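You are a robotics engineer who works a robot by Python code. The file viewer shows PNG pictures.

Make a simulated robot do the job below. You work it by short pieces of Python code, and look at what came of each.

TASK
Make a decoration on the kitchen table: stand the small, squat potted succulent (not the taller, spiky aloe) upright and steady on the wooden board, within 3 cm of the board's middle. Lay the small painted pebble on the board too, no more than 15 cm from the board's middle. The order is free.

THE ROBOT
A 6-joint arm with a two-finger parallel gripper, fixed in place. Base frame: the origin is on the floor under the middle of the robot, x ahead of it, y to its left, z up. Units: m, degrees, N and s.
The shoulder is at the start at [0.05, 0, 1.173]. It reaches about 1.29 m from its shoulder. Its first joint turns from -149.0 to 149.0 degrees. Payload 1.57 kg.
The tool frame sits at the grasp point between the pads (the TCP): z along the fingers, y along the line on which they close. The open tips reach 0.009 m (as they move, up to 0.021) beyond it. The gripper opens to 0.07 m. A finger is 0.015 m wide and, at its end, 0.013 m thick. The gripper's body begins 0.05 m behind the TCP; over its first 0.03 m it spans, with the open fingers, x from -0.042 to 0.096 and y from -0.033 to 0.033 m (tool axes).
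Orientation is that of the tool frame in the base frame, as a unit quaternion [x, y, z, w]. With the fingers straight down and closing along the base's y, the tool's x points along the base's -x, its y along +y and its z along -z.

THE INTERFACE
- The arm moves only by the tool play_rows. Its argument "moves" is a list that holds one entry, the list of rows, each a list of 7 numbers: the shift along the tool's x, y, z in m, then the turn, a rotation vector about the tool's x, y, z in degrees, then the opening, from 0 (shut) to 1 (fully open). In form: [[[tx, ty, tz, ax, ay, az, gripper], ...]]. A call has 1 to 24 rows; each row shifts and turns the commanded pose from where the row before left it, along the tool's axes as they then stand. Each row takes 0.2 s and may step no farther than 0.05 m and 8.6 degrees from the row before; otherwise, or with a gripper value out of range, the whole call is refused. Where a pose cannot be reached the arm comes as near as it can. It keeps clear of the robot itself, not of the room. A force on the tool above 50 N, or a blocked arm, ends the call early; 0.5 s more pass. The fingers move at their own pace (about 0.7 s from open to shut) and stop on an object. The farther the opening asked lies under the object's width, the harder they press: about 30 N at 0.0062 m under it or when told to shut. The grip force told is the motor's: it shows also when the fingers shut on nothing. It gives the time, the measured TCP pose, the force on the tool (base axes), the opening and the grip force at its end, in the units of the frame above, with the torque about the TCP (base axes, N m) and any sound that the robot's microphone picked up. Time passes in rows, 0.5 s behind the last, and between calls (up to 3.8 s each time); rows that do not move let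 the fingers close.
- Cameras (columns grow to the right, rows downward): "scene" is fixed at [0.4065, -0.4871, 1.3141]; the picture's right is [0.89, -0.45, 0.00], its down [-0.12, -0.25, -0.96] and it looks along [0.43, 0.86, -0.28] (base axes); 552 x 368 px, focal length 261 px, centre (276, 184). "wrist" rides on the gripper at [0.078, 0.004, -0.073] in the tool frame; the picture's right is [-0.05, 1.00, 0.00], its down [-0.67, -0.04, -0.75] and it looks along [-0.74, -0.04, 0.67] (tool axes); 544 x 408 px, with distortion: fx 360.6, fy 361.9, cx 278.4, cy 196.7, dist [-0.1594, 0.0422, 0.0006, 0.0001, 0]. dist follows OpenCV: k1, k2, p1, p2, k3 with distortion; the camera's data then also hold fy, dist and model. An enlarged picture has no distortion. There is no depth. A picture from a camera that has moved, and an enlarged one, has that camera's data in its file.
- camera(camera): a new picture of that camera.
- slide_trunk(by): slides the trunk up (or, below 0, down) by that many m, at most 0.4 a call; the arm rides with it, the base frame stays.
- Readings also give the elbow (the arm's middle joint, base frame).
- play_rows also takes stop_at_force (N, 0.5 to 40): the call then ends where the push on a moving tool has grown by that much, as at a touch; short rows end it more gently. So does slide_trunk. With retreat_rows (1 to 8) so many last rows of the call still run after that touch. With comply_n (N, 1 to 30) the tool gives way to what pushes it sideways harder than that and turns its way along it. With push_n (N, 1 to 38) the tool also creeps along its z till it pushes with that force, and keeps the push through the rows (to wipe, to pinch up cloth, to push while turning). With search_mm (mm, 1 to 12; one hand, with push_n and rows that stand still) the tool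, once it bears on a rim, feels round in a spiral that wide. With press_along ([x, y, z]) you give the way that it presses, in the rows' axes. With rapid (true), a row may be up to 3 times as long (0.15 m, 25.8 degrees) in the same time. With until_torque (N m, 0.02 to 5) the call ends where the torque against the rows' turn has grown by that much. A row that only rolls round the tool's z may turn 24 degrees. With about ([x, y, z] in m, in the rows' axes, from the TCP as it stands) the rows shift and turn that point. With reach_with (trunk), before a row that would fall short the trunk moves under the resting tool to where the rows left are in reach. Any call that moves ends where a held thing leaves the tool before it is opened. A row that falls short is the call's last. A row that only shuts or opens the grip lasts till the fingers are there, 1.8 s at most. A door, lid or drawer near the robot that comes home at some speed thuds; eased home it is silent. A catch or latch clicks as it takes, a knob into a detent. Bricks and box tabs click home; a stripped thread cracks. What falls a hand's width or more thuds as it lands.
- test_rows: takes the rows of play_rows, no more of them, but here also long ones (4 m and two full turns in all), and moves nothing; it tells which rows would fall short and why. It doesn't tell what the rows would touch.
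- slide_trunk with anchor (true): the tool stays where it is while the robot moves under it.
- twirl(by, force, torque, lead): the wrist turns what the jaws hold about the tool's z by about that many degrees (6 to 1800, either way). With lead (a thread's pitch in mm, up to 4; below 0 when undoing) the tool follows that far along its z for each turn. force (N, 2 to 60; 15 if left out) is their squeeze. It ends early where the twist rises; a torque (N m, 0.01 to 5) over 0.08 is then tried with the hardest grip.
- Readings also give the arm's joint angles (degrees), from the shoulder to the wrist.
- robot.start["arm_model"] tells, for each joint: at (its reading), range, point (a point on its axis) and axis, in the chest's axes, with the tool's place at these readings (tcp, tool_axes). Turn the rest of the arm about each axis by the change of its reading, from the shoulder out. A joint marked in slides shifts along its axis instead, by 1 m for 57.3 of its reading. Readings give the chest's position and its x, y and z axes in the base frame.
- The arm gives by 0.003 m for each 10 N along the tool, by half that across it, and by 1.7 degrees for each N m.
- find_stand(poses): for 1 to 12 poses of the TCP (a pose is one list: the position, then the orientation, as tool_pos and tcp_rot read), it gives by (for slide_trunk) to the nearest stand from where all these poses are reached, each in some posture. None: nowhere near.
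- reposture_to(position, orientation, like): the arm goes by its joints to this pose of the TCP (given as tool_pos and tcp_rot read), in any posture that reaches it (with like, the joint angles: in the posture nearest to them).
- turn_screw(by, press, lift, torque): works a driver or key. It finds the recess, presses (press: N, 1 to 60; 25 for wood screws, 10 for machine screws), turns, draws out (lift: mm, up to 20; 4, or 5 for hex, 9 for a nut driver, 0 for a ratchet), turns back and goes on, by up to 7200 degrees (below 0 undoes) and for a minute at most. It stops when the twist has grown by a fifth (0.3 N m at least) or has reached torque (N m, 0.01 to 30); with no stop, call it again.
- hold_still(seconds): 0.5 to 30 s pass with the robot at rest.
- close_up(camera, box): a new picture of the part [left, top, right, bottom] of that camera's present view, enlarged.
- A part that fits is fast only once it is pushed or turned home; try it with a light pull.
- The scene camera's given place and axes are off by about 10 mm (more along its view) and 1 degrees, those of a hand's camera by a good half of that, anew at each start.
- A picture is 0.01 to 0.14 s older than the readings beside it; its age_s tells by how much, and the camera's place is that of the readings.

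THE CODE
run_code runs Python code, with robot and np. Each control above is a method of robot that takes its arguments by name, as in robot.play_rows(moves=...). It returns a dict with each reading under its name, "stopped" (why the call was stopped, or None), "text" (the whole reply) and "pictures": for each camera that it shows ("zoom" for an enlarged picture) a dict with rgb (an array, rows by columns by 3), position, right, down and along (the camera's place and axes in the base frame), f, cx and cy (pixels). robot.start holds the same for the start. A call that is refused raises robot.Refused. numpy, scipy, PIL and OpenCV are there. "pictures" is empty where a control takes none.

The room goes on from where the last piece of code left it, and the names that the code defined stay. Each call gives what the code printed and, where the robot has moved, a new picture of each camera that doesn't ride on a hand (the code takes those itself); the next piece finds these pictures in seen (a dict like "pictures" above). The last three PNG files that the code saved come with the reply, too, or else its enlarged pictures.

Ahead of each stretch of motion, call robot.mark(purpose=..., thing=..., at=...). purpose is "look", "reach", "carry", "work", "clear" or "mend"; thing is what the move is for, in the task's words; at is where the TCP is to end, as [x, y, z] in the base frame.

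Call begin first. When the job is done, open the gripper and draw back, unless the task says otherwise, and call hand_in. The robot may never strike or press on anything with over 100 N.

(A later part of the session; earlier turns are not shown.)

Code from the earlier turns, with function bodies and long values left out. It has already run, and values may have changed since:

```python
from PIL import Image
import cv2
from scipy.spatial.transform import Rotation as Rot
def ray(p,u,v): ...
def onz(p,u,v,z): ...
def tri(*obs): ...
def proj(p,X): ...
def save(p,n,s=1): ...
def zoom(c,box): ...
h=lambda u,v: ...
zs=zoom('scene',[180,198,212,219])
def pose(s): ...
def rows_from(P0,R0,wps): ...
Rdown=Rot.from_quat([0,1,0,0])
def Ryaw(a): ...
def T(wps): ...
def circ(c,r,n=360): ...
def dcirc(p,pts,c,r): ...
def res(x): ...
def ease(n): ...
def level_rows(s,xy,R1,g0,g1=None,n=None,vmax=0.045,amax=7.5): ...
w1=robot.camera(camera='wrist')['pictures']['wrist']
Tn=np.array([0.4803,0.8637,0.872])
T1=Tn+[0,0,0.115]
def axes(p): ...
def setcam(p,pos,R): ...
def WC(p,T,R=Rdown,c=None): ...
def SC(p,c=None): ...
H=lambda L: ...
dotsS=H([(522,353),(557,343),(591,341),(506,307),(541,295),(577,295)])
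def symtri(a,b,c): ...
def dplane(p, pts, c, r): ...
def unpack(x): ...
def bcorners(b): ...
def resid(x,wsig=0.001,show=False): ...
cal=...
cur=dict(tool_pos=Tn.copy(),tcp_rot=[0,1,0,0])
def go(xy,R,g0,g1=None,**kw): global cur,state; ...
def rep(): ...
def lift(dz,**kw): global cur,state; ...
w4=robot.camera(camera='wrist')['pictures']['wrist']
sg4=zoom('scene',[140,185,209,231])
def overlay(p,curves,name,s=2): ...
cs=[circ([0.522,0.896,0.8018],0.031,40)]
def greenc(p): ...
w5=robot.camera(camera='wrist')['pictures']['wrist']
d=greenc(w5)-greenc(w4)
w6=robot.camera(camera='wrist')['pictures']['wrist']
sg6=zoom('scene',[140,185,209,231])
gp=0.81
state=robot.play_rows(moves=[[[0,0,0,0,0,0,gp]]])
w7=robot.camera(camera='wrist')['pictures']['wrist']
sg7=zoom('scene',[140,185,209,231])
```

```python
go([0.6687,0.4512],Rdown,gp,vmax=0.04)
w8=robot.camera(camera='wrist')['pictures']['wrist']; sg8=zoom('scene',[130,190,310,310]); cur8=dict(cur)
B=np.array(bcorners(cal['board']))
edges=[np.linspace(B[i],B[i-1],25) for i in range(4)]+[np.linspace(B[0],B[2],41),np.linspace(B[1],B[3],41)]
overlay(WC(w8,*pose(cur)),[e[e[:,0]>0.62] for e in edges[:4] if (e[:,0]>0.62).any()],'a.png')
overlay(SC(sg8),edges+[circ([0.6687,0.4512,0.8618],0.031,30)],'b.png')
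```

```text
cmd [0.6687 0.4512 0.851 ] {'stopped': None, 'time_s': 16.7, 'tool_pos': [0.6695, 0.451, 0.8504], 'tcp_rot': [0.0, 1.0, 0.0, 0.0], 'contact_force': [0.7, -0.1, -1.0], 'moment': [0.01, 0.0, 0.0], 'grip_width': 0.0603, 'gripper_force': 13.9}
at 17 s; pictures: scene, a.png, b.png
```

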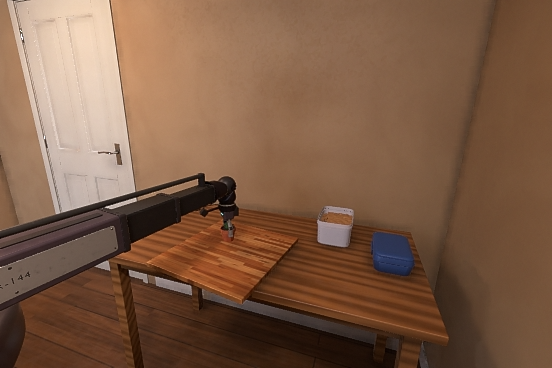

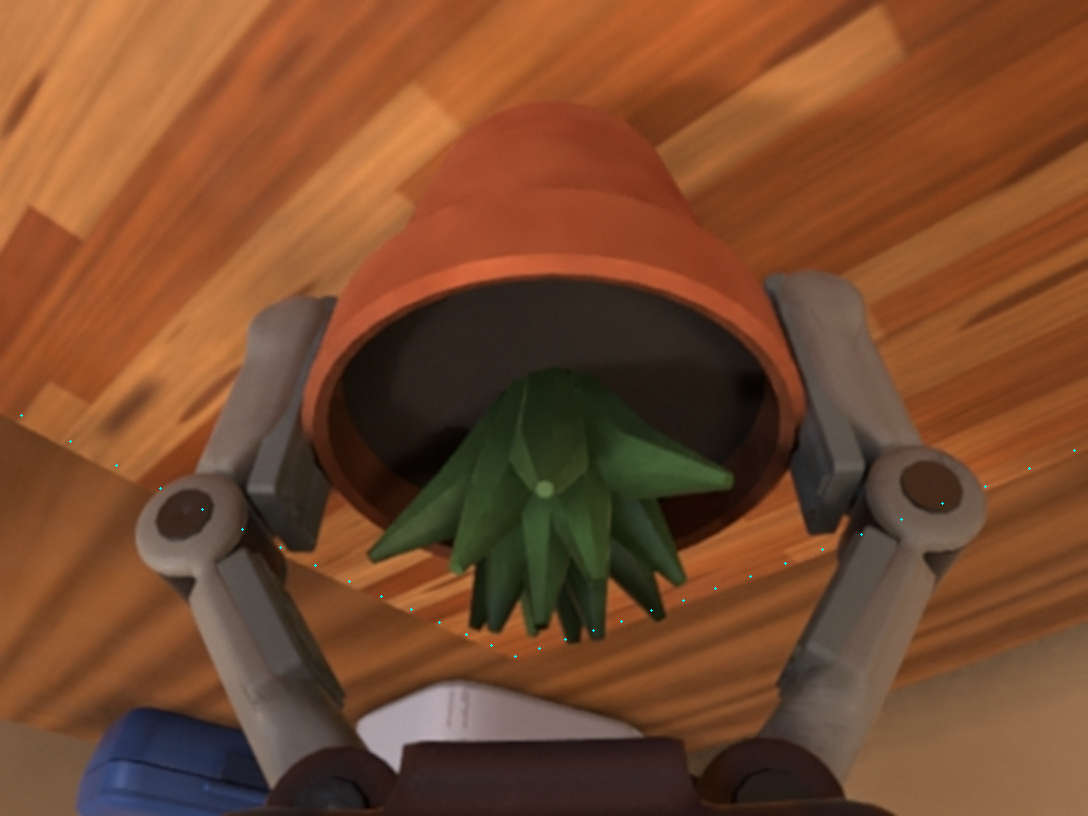

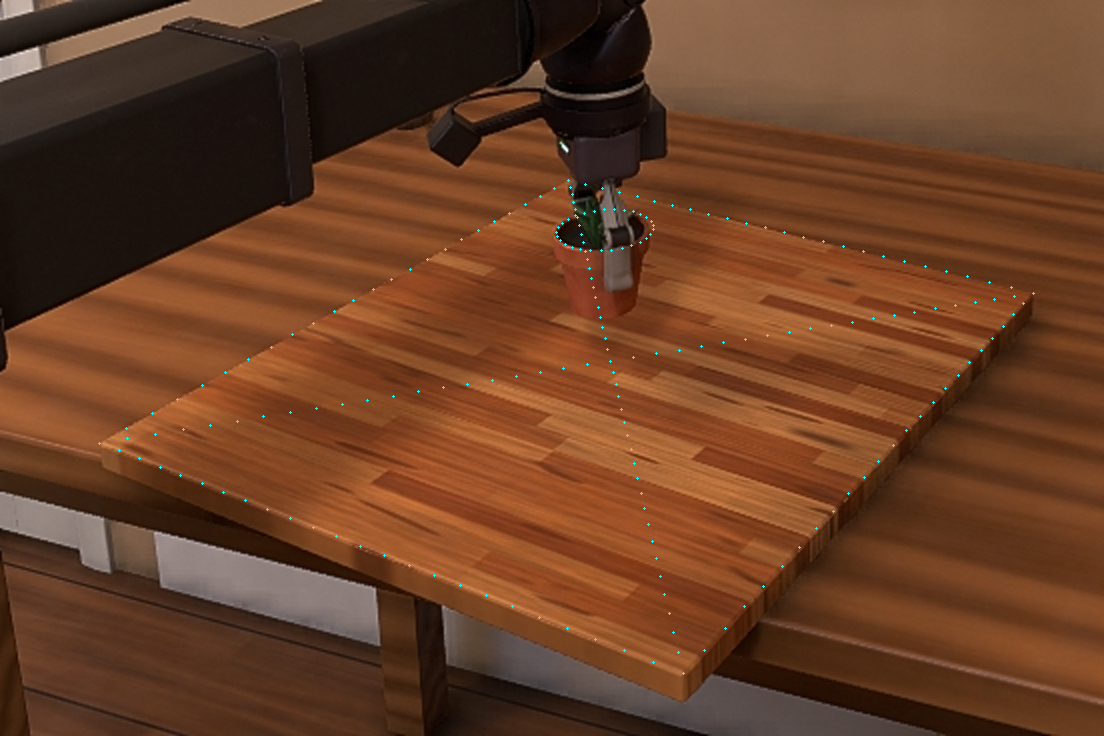

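```python
lift(-0.047,stop_at_force=3);print(state['text'])
w9=robot.camera(camera='wrist')['pictures']['wrist']; sg9=zoom('scene',[190,210,271,264])
save(w9,'a.png',2)
overlay(SC(sg9),[circ([0.6687,0.4512,0.766],0.0211,30),circ([0.6687,0.4512,0.8182],0.031,30)],'b.png')
```

```text
cmd [0.6687 0.4512 0.804 ] {'stopped': 'the force on the tool changed by as much as was asked; the commanded pose is now the measured one', 'time_s': 19.9, 'tool_pos': [0.6693, 0.4513, 0.8106], 'tcp_rot': [0.0, 1.0, 0.0, 0.001], 'contact_force': [0.2, 0.0, -0.6], 'moment': [0.0, -0.01, -0.01], 'grip_width': 0.0603, 'gripper_force': 13.6}
time_s: 19.9
tool_pos: [0.6693, 0.4513, 0.8106]
tcp_rot: [0.0, 1.0, 0.0, 0.001]
contact_force: [0.2, 0.0, -0.6]
moment: [0.0, -0.01, -0.01]
grip_width: 0.0603
gripper_force: 13.6
joint angles: [-36.1, 0.0, 8.2, 8.2, 0.0, -89.9, 36.1]
elbow: [0.5868, 0.392, 0.9969]
trunk travel left (down, up): [-0.491, 0.479]
chest position: [-0.0002, -0.0011, 0.9967]
chest axes: [[1.0, 0.0, 0.0002], [0.0, 1.0, -0.0001], [-0.0002, 0.0001, 1.0]]
stopped: the force on the tool changed by as much as was asked; the commanded pose is now the measured one
at 20 s; pictures: scene, a.png, b.png
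```

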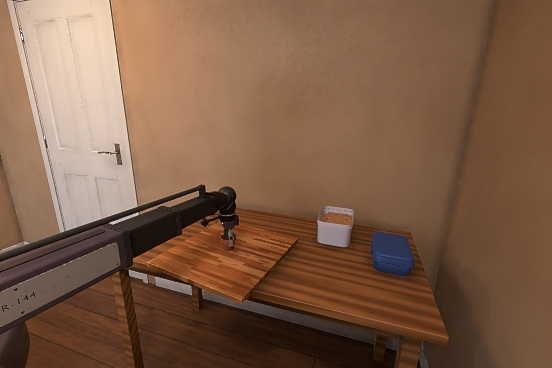

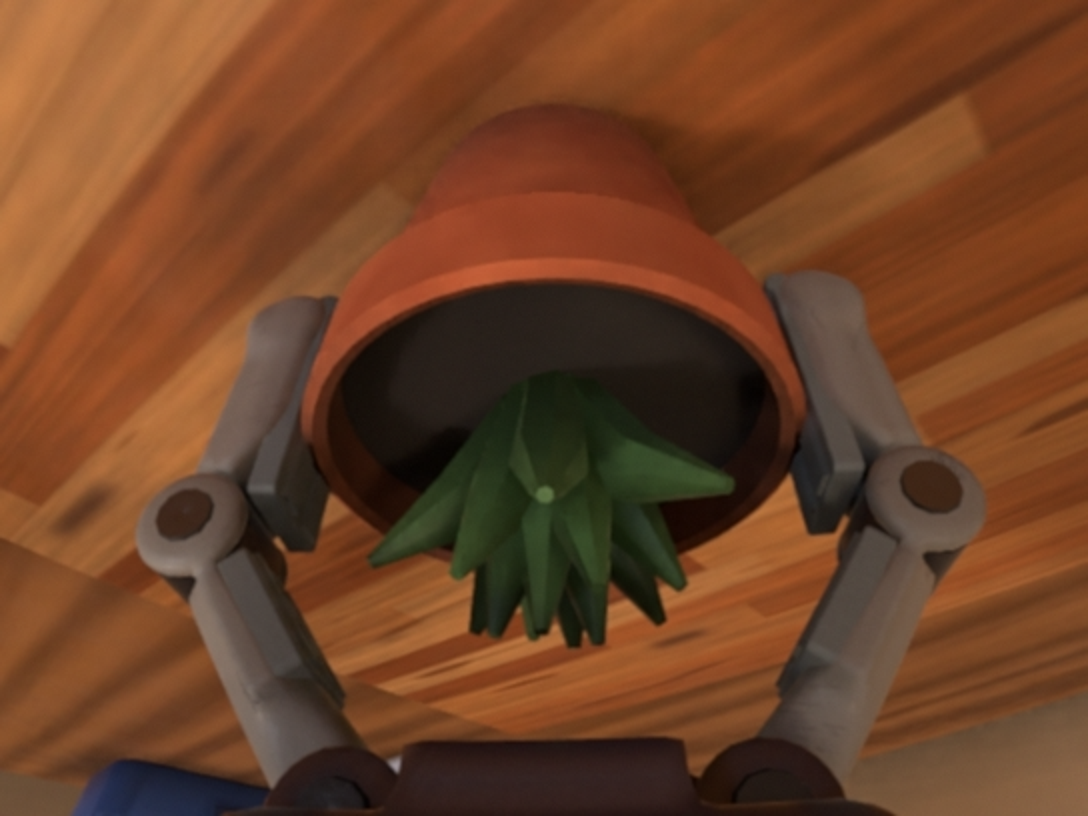

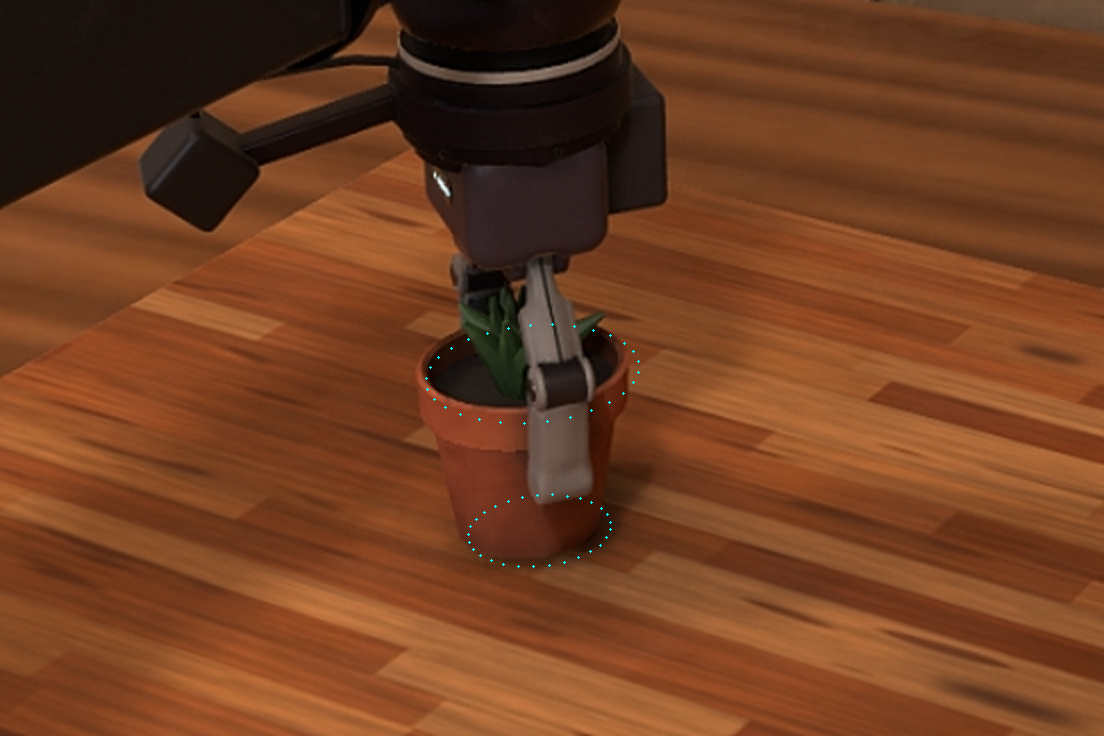

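```python
cur['tool_pos']=np.array([0.669,0.4512,0.8104])
robot.mark(purpose='clear',thing='small potted succulent',at=[0.669,0.451,0.880])
state=robot.play_rows(moves=[[[0,0,0,0,0,0,1]]]);rep()
if state['grip_width']>0.068:
    lift(0.07)
w10=robot.camera(camera='wrist')['pictures']['wrist']; sg10=zoom('scene',[190,210,271,264]); cur10=dict(cur)
overlay(WC(w10,*pose(cur)),[circ([0.669,0.4512,0.821],0.031,30)],'a.png');save(sg10,'b.png',2)
# top view of pebble from the earlier wrist picture
def topview(p,c,z,half=0.04,n=480):
    g=np.linspace(half,-half,n);X,Y=np.meshgrid(g+c[0],g+c[1],indexing='ij')
    q=proj(p,np.c_[X.ravel(),Y.ravel(),np.full(n*n,z)]).astype(np.float32)-.5
    return cv2.remap(p['rgb'],q[:,0].reshape(n,n),q[:,1].reshape(n,n),cv2.INTER_CUBIC)
save(np.hstack([topview(WC(w1,T1),[0.632,0.983],0.762),topview(SC(zs),[0.632,0.983],0.762)]),'c.png')
```

```text
cmd [0.669  0.4512 0.8104] {'stopped': None, 'time_s': 20.4, 'tool_pos': [0.6688, 0.45, 0.8095], 'tcp_rot': [0.0, 1.0, 0.0, 0.001], 'contact_force': [-0.3, 0.3, 0.0], 'mean force': [0.13, 0.17, -0.73], 'moment': [-0.01, 0.01, 0.04], 'grip_width': 0.0698, 'gripper_force': 0.1}
cmd [0.669  0.4512 0.8804] {'stopped': None, 'time_s': 21.8, 'tool_pos': [0.6687, 0.4515, 0.8793], 'tcp_rot': [0.0, 1.0, 0.0, 0.001], 'contact_force': [0.3, 0.1, -0.4], 'moment': [-0.03, -0.01, 0.02], 'grip_width': 0.0698, 'gripper_force': 0.0}
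at 22 s; pictures: scene, a.png, b.png, c.png
```

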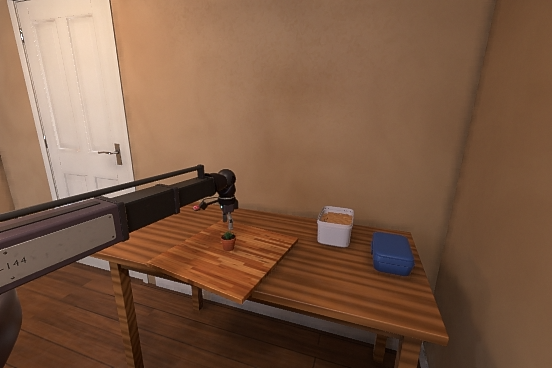

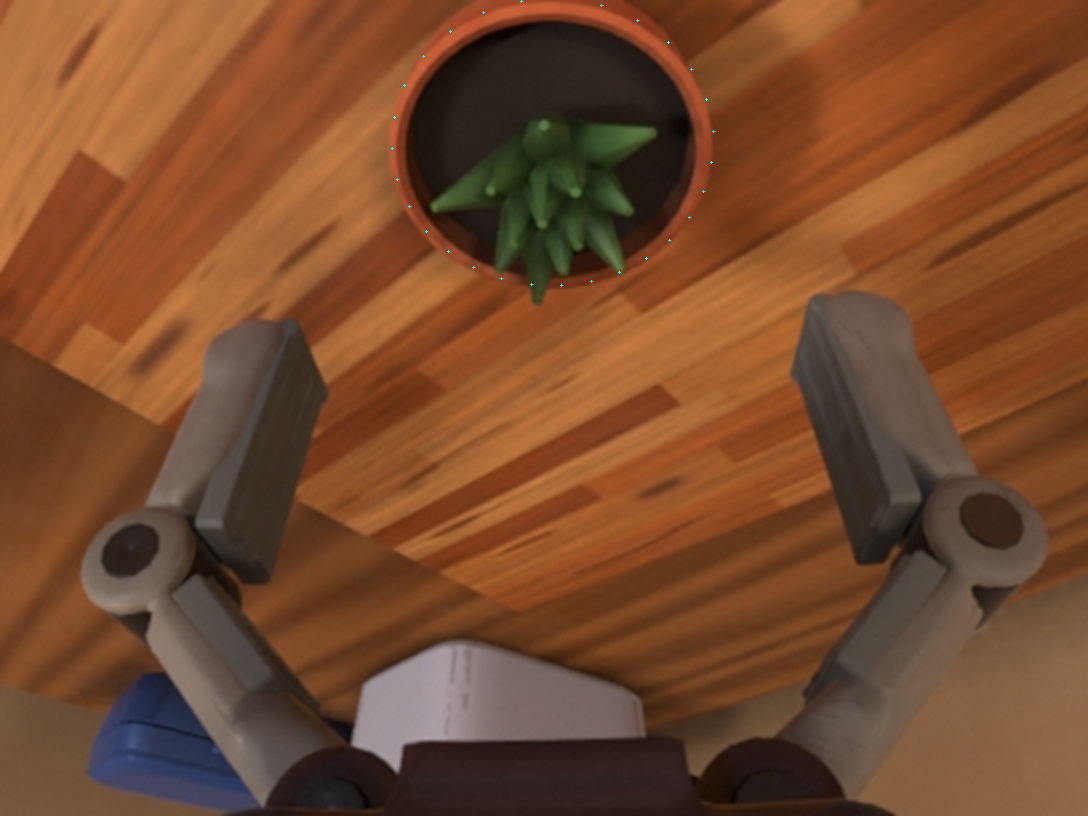

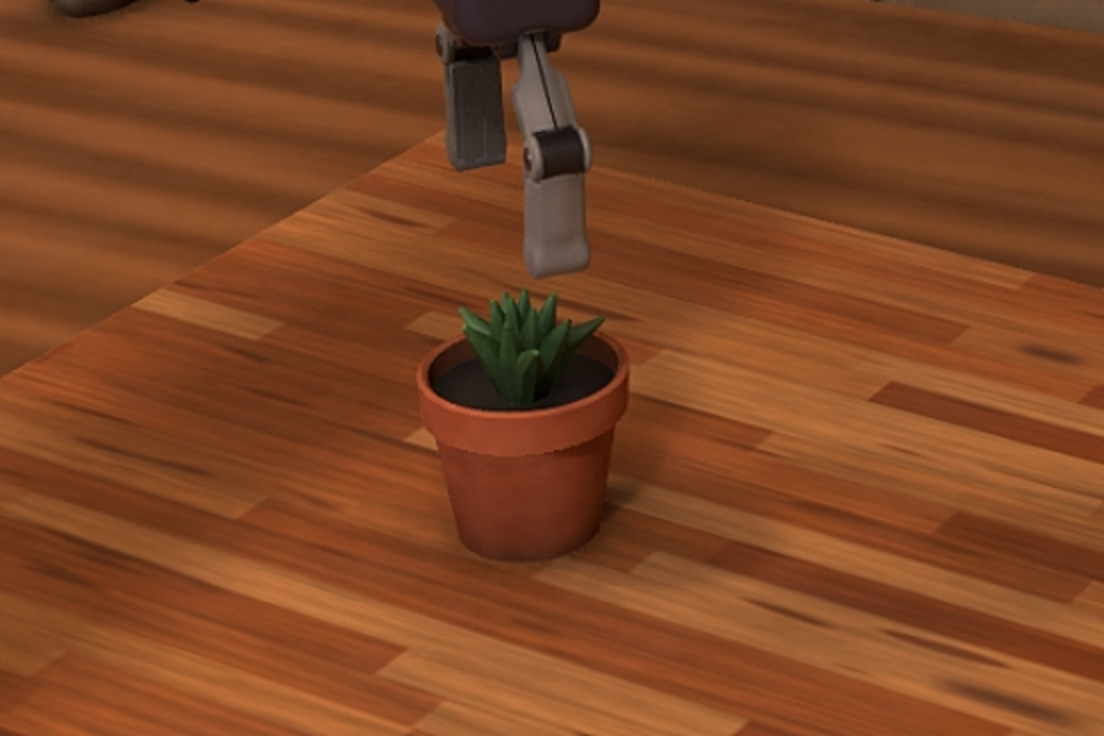

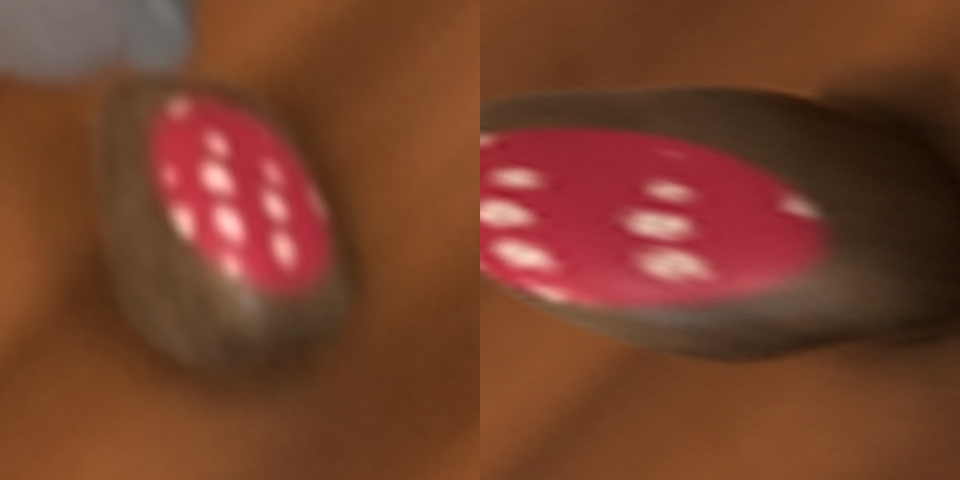

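```python
def Rg(yaw,tilt): return Rot.from_euler('z',yaw,degrees=True)*Rot.from_euler('y',-tilt,degrees=True)*Rdown
Rp=Rg(25,18);print(Rp.apply([0,0,1]))
rows=level_rows(cur,[0.634,0.9855],Rp,1,0.9)
t=robot.test_rows(moves=[rows])['text'];print(len(rows),t)
if 'every row is in reach' in t:
    robot.mark(purpose='reach',thing='small painted pebble',at=[0.634,0.9855,0.772])
    go([0.634,0.9855],Rp,1,0.9)
    lift(0.815-cur['tool_pos'][2])
    w11=robot.camera(camera='wrist')['pictures']['wrist']; sg11=zoom('scene',[160,178,229,224]); cur11=dict(cur)
    D=cal['dots'].reshape(-1,3)
    overlay(WC(w11,*pose(cur)),[D],'a.png');overlay(SC(sg11),[D],'b.png');print(state['joint angles'])
```

```text
[ 0.28006451  0.13059623 -0.95105652]
15 every row is in reach
cmd [0.634  0.9855 0.8895] {'stopped': None, 'time_s': 25.1, 'tool_pos': [0.6344, 0.9867, 0.8891], 'tcp_rot': [-0.213, 0.964, 0.033, 0.155], 'contact_force': [0.1, 0.3, -0.4], 'moment': [-0.02, 0.01, -0.01], 'grip_width': 0.064, 'gripper_force': 0.0}
cmd [0.634  0.9855 0.815 ] {'stopped': None, 'time_s': 26.5, 'tool_pos': [0.6337, 0.9842, 0.8153], 'tcp_rot': [-0.213, 0.964, 0.033, 0.154], 'contact_force': [-0.1, -0.1, 0.1], 'moment': [0.0, -0.02, 0.03], 'grip_width': 0.064, 'gripper_force': 0.0}
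[-61.0, 0.0, 17.7, 17.7, -10.9, -75.5, 37.6]
at 26 s; pictures: scene, a.png, b.png
```

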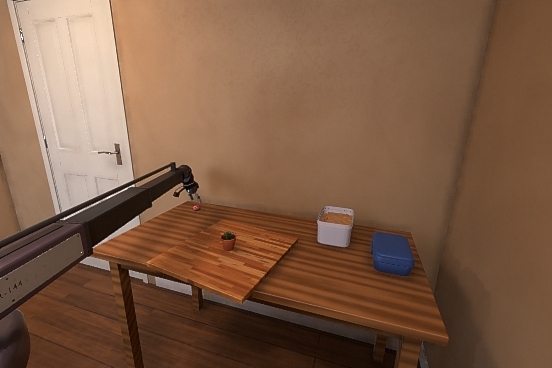

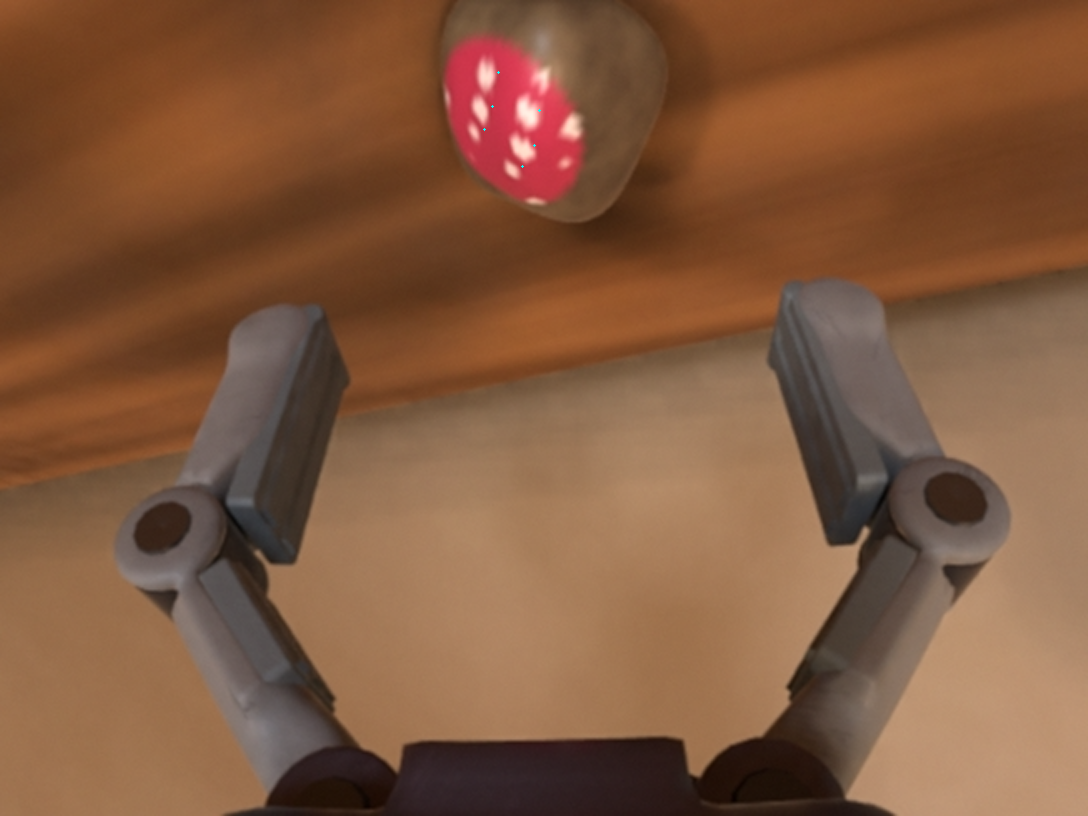

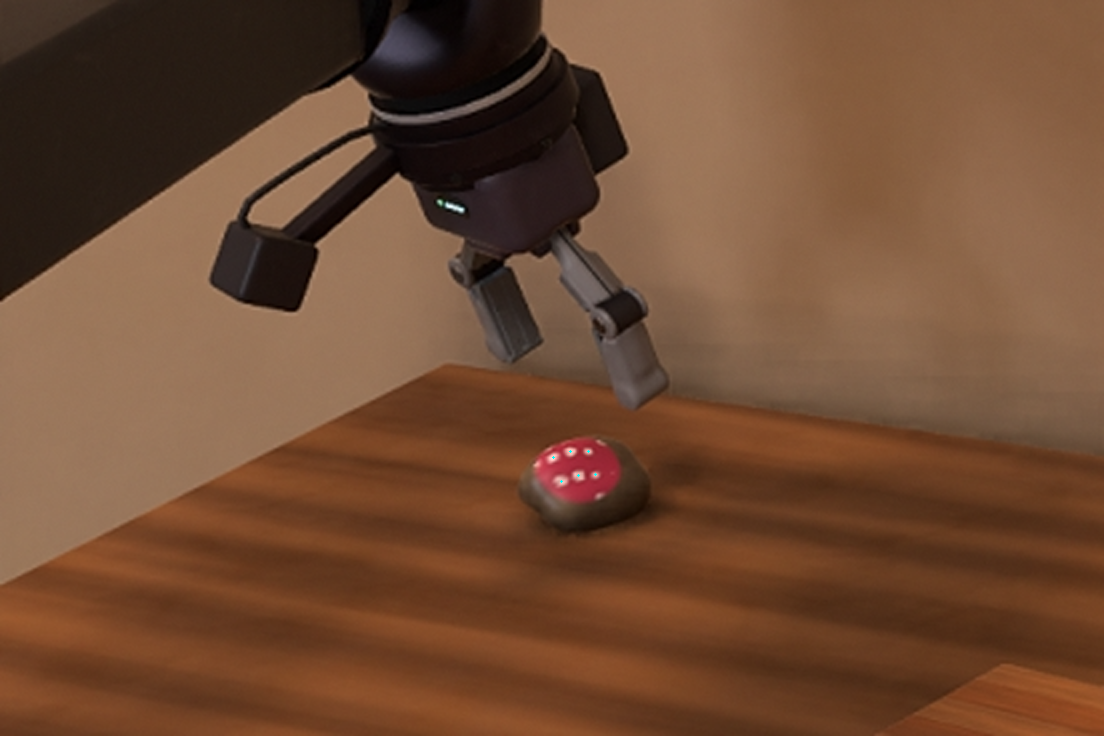

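```python
w12=robot.camera(camera='wrist')['pictures']['wrist']; wz12=zoom('wrist',[190,0,370,135]); zs12=zoom('scene',[180,198,212,219])
save(wz12,'a.png',2)
Wc=WC(w12,*pose(cur))
dW=H([(486,74),(480,108),(474,131),(527,112),(522,148),(512,169)])
D2=np.array([tri((Wc,*a),(SC(zs),*b))[0] for a,b in zip(dW,dotsS)]);print(np.round(D2-D,4))
off=(D2-D).mean(0)
sil=[(WC(w1,T1+off),np.array([(195,320),(230,270),(300,225),(400,200),(520,205),(600,250),(648,320),(645,450),(625,570),(580,640),(480,660),(350,655),(270,600),(215,480)])/12+[370,90]),
 (SC(zs),H([(437,375),(445,340),(470,305),(510,280),(560,266),(610,266),(650,282),(690,328),(706,365),(698,400),(650,428),(590,450),(540,457),(505,445),(470,410),(445,393)])),
 (Wc,H([(455,3),(443,35),(441,80),(448,125),(465,165),(500,192),(540,213),(578,223),(605,210),(630,175),(655,125),(668,75),(655,35),(625,3),(580,-60),(500,-60)]))]
a=np.array([np.cos(np.radians(25)),np.sin(np.radians(25)),0]);b=np.array([-a[1],a[0],0])
g=np.arange(-0.035,0.0351,0.0005);A_,B_=np.meshgrid(g[::-1],g[::-1],indexing='ij')
ims=[]
for z in np.arange(0.751,0.776,0.003):
    X=np.array([0.634,0.9855,z])+A_.reshape(-1,1)*a+B_.reshape(-1,1)*b;m=np.ones(len(X),bool)
    for p,S in sil:
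        S=S.astype(np.float32);m&=np.array([cv2.pointPolygonTest(S,(float(u),float(v)),False)>=0 for u,v in proj(p,X)])
    m=m.reshape(A_.shape)
    if m.any(): print(round(z,3),'a',A_[m].min().round(4),A_[m].max().round(4),'b',B_[m].min().round(4),B_[m].max().round(4),'c',A_[m].mean().round(4),B_[m].mean().round(4))
    im=m.astype(np.uint8)*200;im[70,:]=100;im[:,70]=100;ims.append(im)
save(np.vstack([np.hstack(ims[i*3:i*3+3]) for i in range(3)]),'b.png',2)
save(topview(Wc,[0.634,0.9855],0.760),'c.png')
```

```text
[[-0.0001 -0.0018  0.0009]
 [-0.0001 -0.0019  0.0009]
 [-0.0001 -0.0018  0.0009]
 [-0.0001 -0.0019  0.0009]
 [-0.0001 -0.0019  0.0009]
 [-0.0001 -0.0018  0.0009]]
0.751 a -0.0155 0.035 b -0.017 0.0205 c 0.0074 0.0019
0.754 a -0.019 0.034 b -0.018 0.0205 c 0.0058 0.0009
0.757 a -0.0215 0.032 b -0.018 0.02 c 0.0041 0.0005
0.76 a -0.0235 0.0295 b -0.0175 0.0195 c 0.002 0.0004
0.763 a -0.0265 0.027 b -0.017 0.0195 c 0.0001 0.0003
0.766 a -0.029 0.024 b -0.0165 0.019 c -0.0017 0.0001
0.769 a -0.03 0.021 b -0.0155 0.018 c -0.0031 -0.0003
0.772 a -0.0305 0.018 b -0.015 0.016 c -0.0043 -0.001
0.775 a -0.03 0.0135 b -0.0145 0.0105 c -0.0063 -0.0028
at 26 s; pictures: a.png, b.png, c.png
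```

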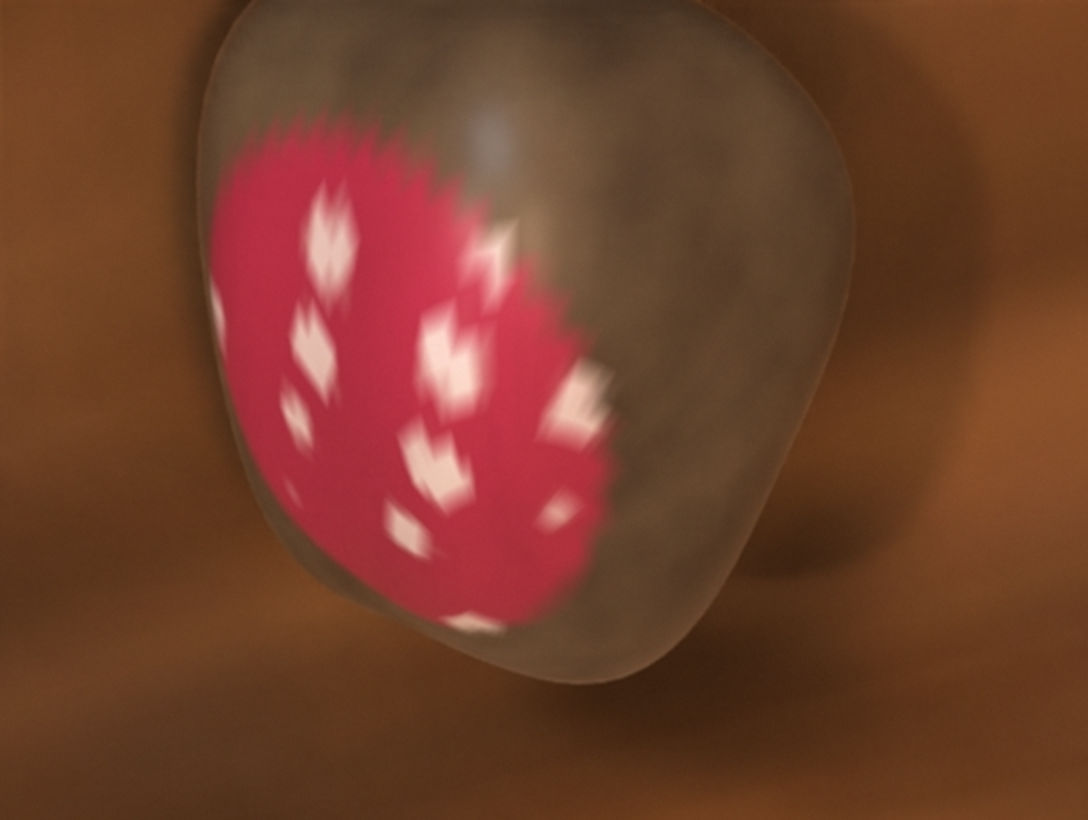

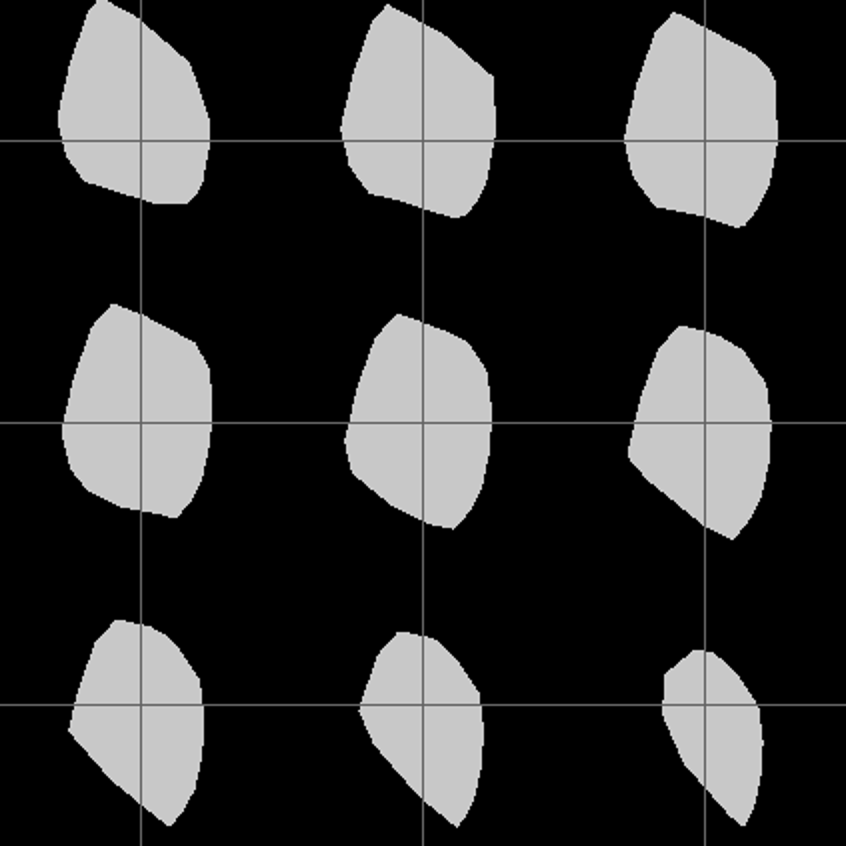

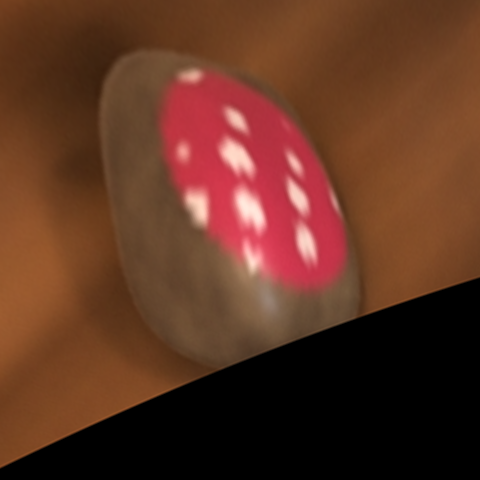

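```python
def redc(p):
    a=p['rgb'].astype(int);m=(a[...,0]>a[...,1]+80)&(a[...,2]>a[...,1]+5);v,u=np.nonzero(m);return np.array([u.mean(),v.mean()])
w13=robot.camera(camera='wrist')['pictures']['wrist'];d=redc(w13)-redc(w11);print(d)
if np.linalg.norm(d)<4:
    xy=cur['tool_pos'][:2]-0.005*a[:2]
    robot.mark(purpose='reach',thing='small painted pebble',at=[float(xy[0]),float(xy[1]),0.774])
    lift(0.774-cur['tool_pos'][2])
    w14=robot.camera(camera='wrist')['pictures']['wrist']
    e=redc(w14)-proj(WC(w14,*pose(cur)),D2.mean(0));print(e)
    overlay(WC(w14,*pose(cur)),[D2],'c.png')
    if np.linalg.norm(e)<20 and state['stopped'] is None:
        gs=0.42
        t=Rp.inv().apply(-0.005*a)
        state=robot.play_rows(moves=[[[*map(float,t),0,0,0,0.72],[0,0,0,0,0,0,gs]]]);cur['tool_pos']=cur['tool_pos']-0.005*a;rep()
        if state['gripper_force']>10 and state['grip_width']>0.031:
            robot.mark(purpose='carry',thing='small painted pebble',at=[0.613,0.528,0.793])
            lift(0.055)
w15=robot.camera(camera='wrist')['pictures']['wrist']; sg15=zoom('scene',[160,178,229,224])
save(w15,'a.png',2);save(sg15,'b.png',2)
```

```text
[ 0.01053251 -0.13788366]
cmd [0.634  0.9855 0.774 ] {'stopped': None, 'time_s': 27.6, 'tool_pos': [0.6346, 0.9841, 0.7753], 'tcp_rot': [-0.213, 0.964, 0.033, 0.154], 'contact_force': [-0.4, -0.1, 0.8], 'moment': [-0.01, -0.01, -0.04], 'grip_width': 0.064, 'gripper_force': 0.0}
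[  1.2424669  -13.87522514]
cmd [0.6295 0.9834 0.774 ] {'stopped': None, 'time_s': 28.4, 'tool_pos': [0.63, 0.9819, 0.7745], 'tcp_rot': [-0.213, 0.964, 0.033, 0.155], 'contact_force': [-0.9, 0.7, 2.8], 'moment': [-0.04, 0.02, -0.02], 'grip_width': 0.0377, 'gripper_force': 23.3}
cmd [0.6295 0.9834 0.829 ] {'stopped': None, 'time_s': 29.6, 'tool_pos': [0.6302, 0.9823, 0.8286], 'tcp_rot': [-0.213, 0.964, 0.033, 0.153], 'contact_force': [0.0, -0.8, -1.5], 'moment': [0.01, -0.02, -0.07], 'grip_width': 0.0377, 'gripper_force': 29.5}
at 30 s; pictures: scene, c.png, a.png, b.png
```

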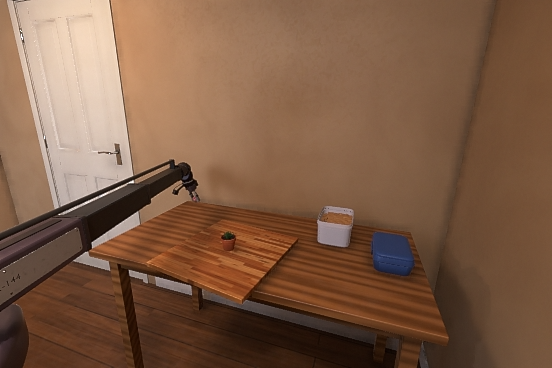

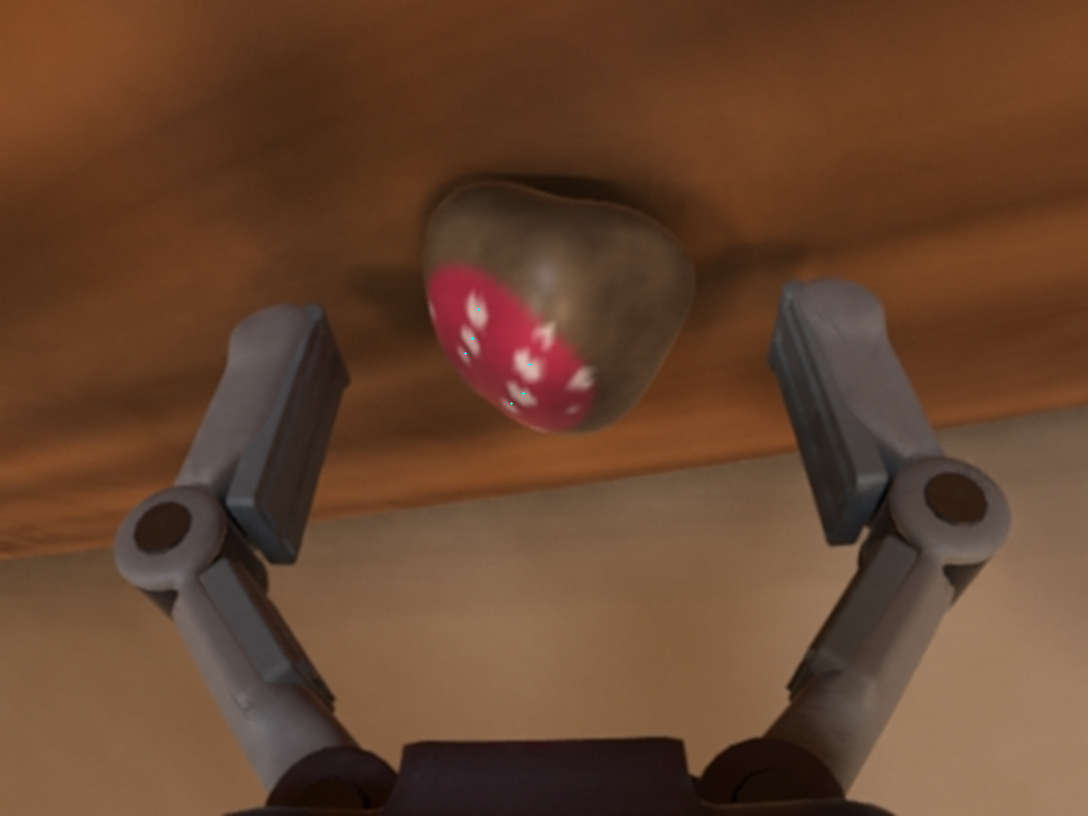

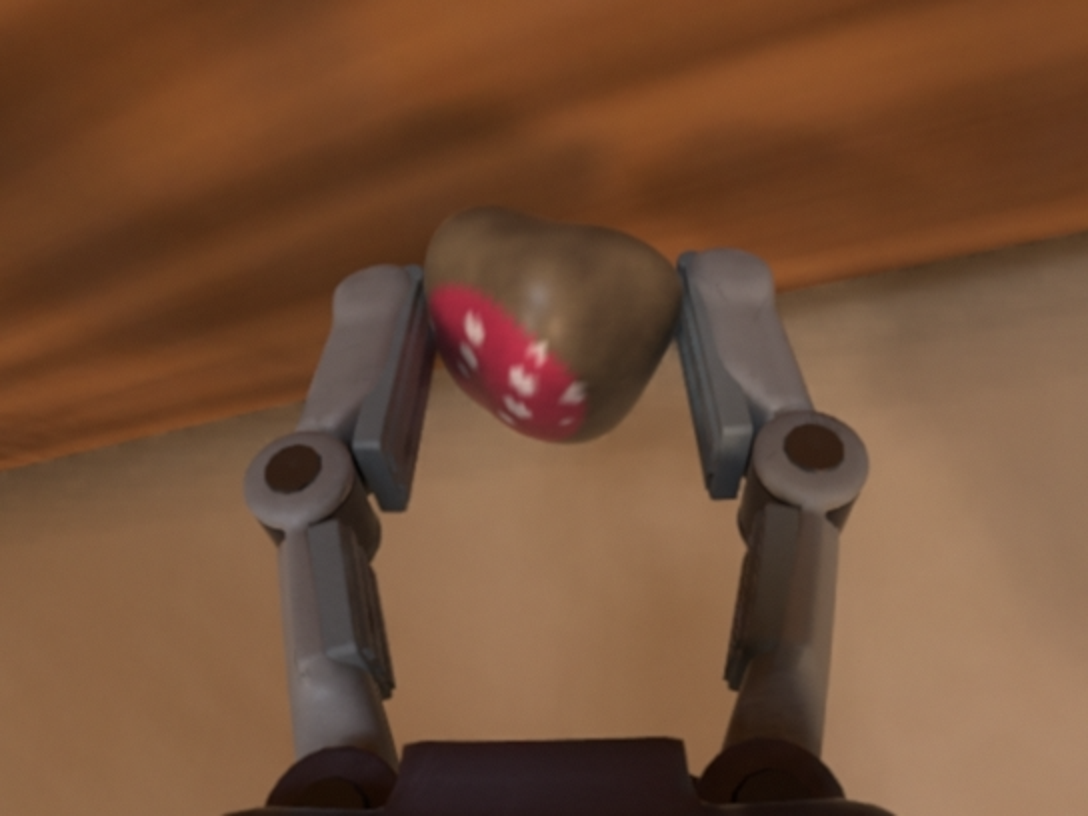

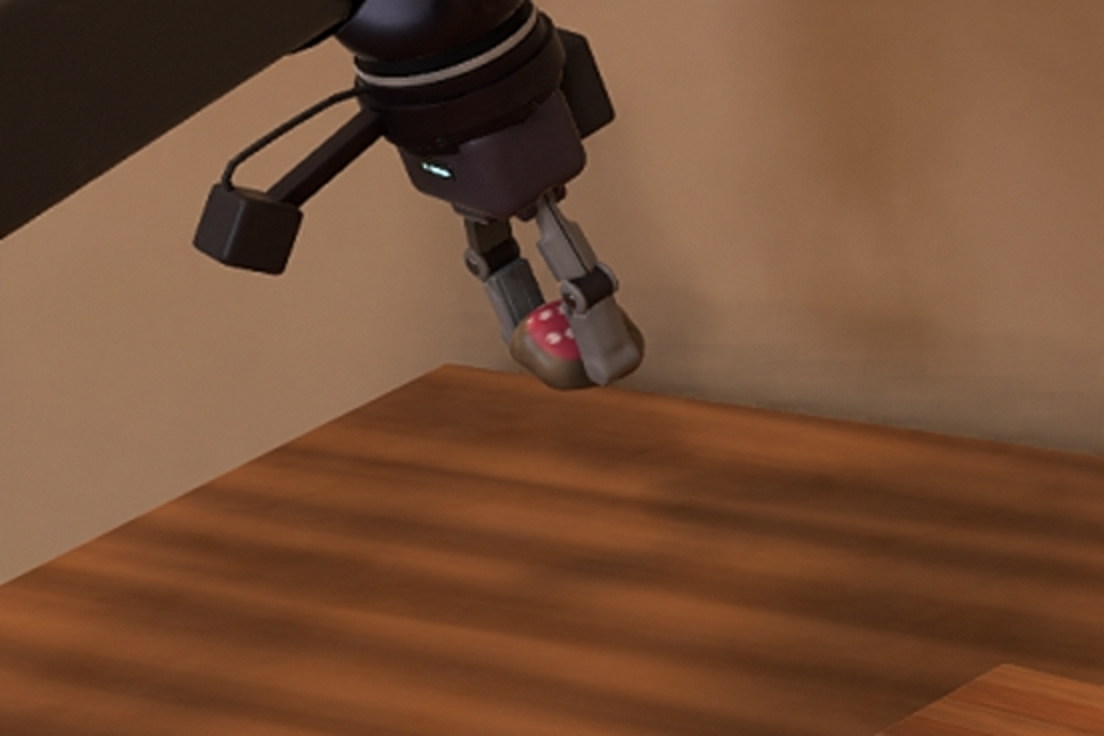

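```python
robot.mark(purpose='carry',thing='small painted pebble',at=[0.618,0.540,0.793])
rows=level_rows(cur,[0.618,0.540],Rp,gs)
t=robot.test_rows(moves=[rows])['text'];print(len(rows),t)
if 'every row is in reach' in t:
    go([0.618,0.540],Rp,gs)
    if state['stopped'] is None and state['grip_width']>0.033:
        lift(-0.040,stop_at_force=3)
w16=robot.camera(camera='wrist')['pictures']['wrist']; sg16=zoom('scene',[172,206,253,260])
save(w16,'a.png',2);save(sg16,'b.png',2)
```

```text
13 every row is in reach
cmd [0.618 0.54  0.829] {'stopped': None, 'time_s': 32.6, 'tool_pos': [0.6178, 0.5385, 0.8283], 'tcp_rot': [-0.213, 0.964, 0.033, 0.154], 'contact_force': [0.4, 0.9, -1.5], 'moment': [0.02, 0.03, 0.02], 'grip_width': 0.0377, 'gripper_force': 29.7}
cmd [0.618 0.54  0.789] {'stopped': 'the force on the tool changed by as much as was asked; the commanded pose is now the measured one', 'time_s': 35.5, 'tool_pos': [0.6173, 0.54, 0.7927], 'tcp_rot': [-0.213, 0.964, 0.033, 0.155], 'contact_force': [1.2, 1.1, 3.1], 'moment': [-0.04, -0.01, 0.0], 'grip_width': 0.0377, 'gripper_force': 29.3}
at 36 s; pictures: scene, a.png, b.png
```

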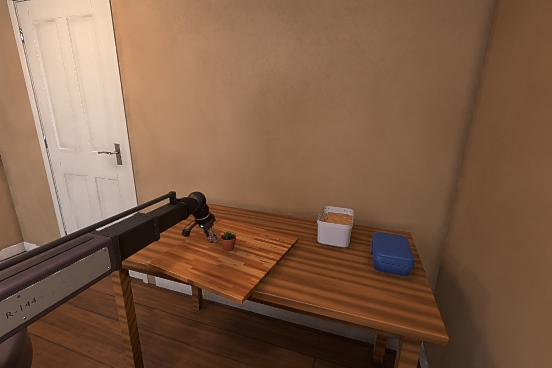

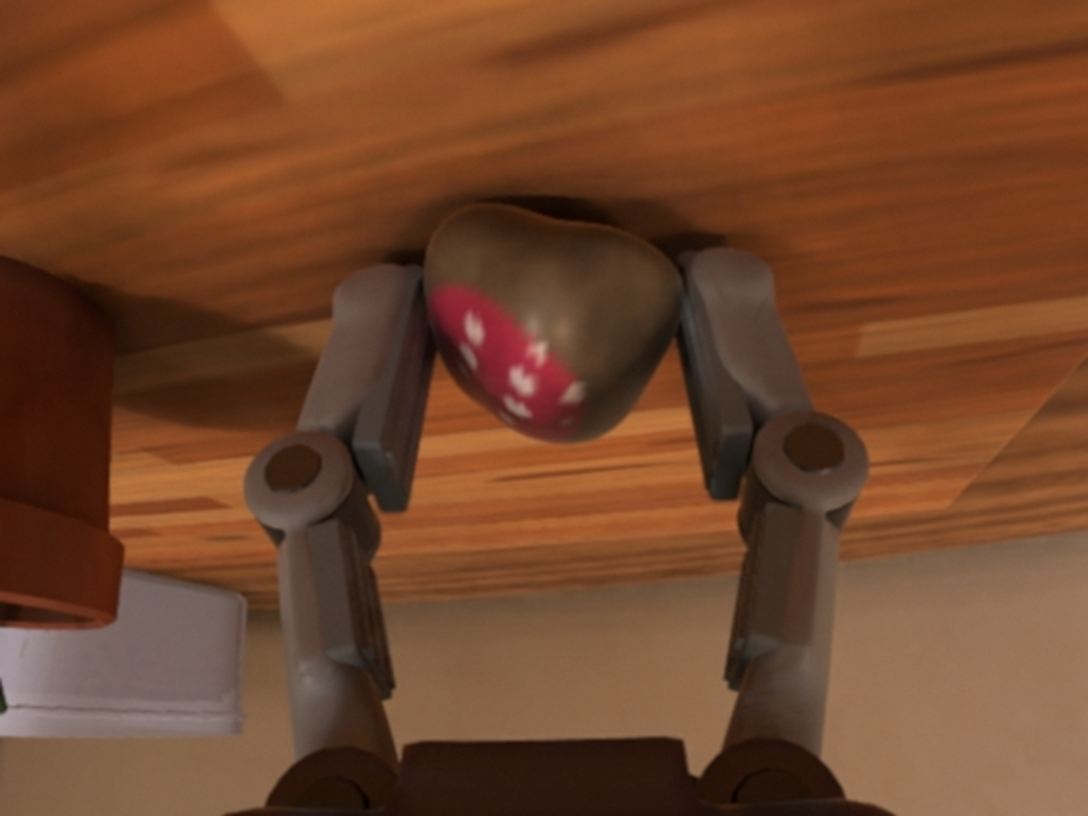

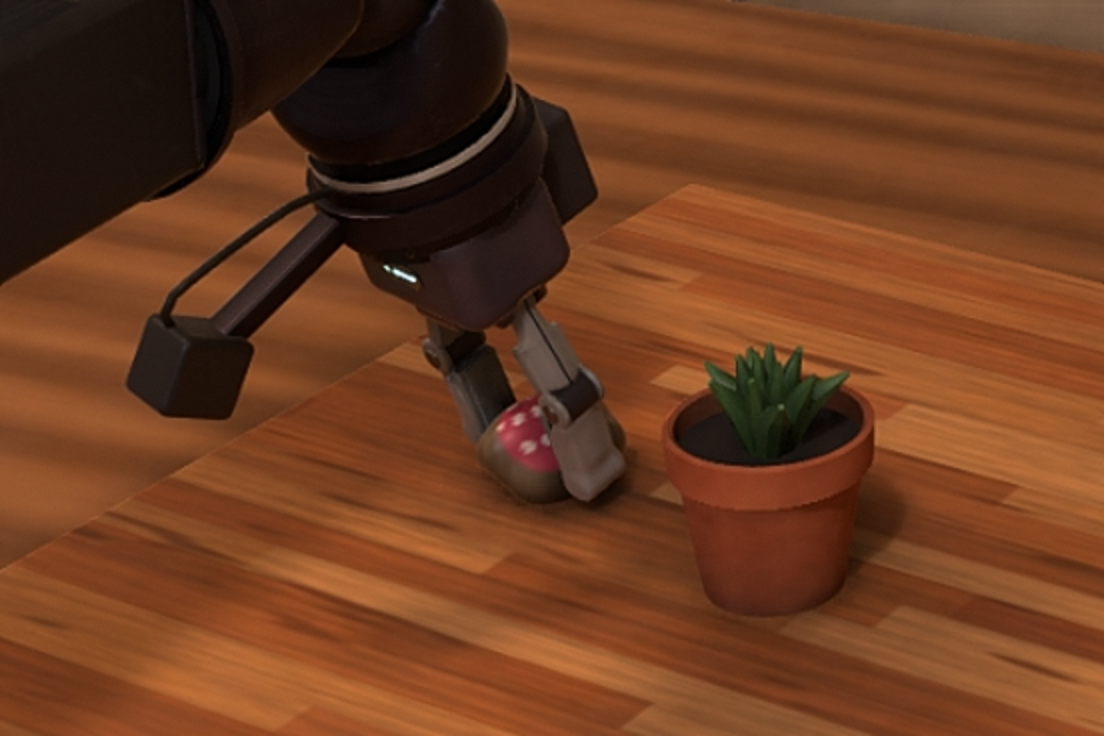

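```python
cur['tool_pos']=np.array([0.6178,0.5396,0.7927])
robot.mark(purpose='clear',thing='small painted pebble',at=[0.618,0.540,0.963])
state=robot.play_rows(moves=[[[0,0,0,0,0,0,1]]]);rep()
if state['grip_width']>0.06: lift(0.17)
sg17=zoom('scene',[130,190,310,310]); sg18=zoom('scene',[190,220,250,260])
B=np.array(bcorners(cal['board']));M=B.mean(0)
overlay(SC(sg17),edges[:4]+[circ(M,0.03,30),circ(M,0.15,80)],'a.png');save(sg18,'b.png',2)
```

```text
cmd [0.6178 0.5396 0.7927] {'stopped': None, 'time_s': 36.7, 'tool_pos': [0.6172, 0.5401, 0.7926], 'tcp_rot': [-0.213, 0.964, 0.033, 0.155], 'contact_force': [0.1, -0.2, 0.2], 'mean force': [0.12, 0.16, 0.98], 'moment': [0.02, 0.02, 0.01], 'grip_width': 0.0697, 'gripper_force': 0.1}
cmd [0.6178 0.5396 0.9627] {'stopped': None, 'time_s': 39.1, 'tool_pos': [0.6171, 0.5398, 0.9628], 'tcp_rot': [-0.213, 0.964, 0.033, 0.154], 'contact_force': [0.0, -0.4, 0.0], 'moment': [0.05, 0.01, 0.0], 'grip_width': 0.0697, 'gripper_force': 0.1}
at 39 s; pictures: scene, a.png, b.png
```

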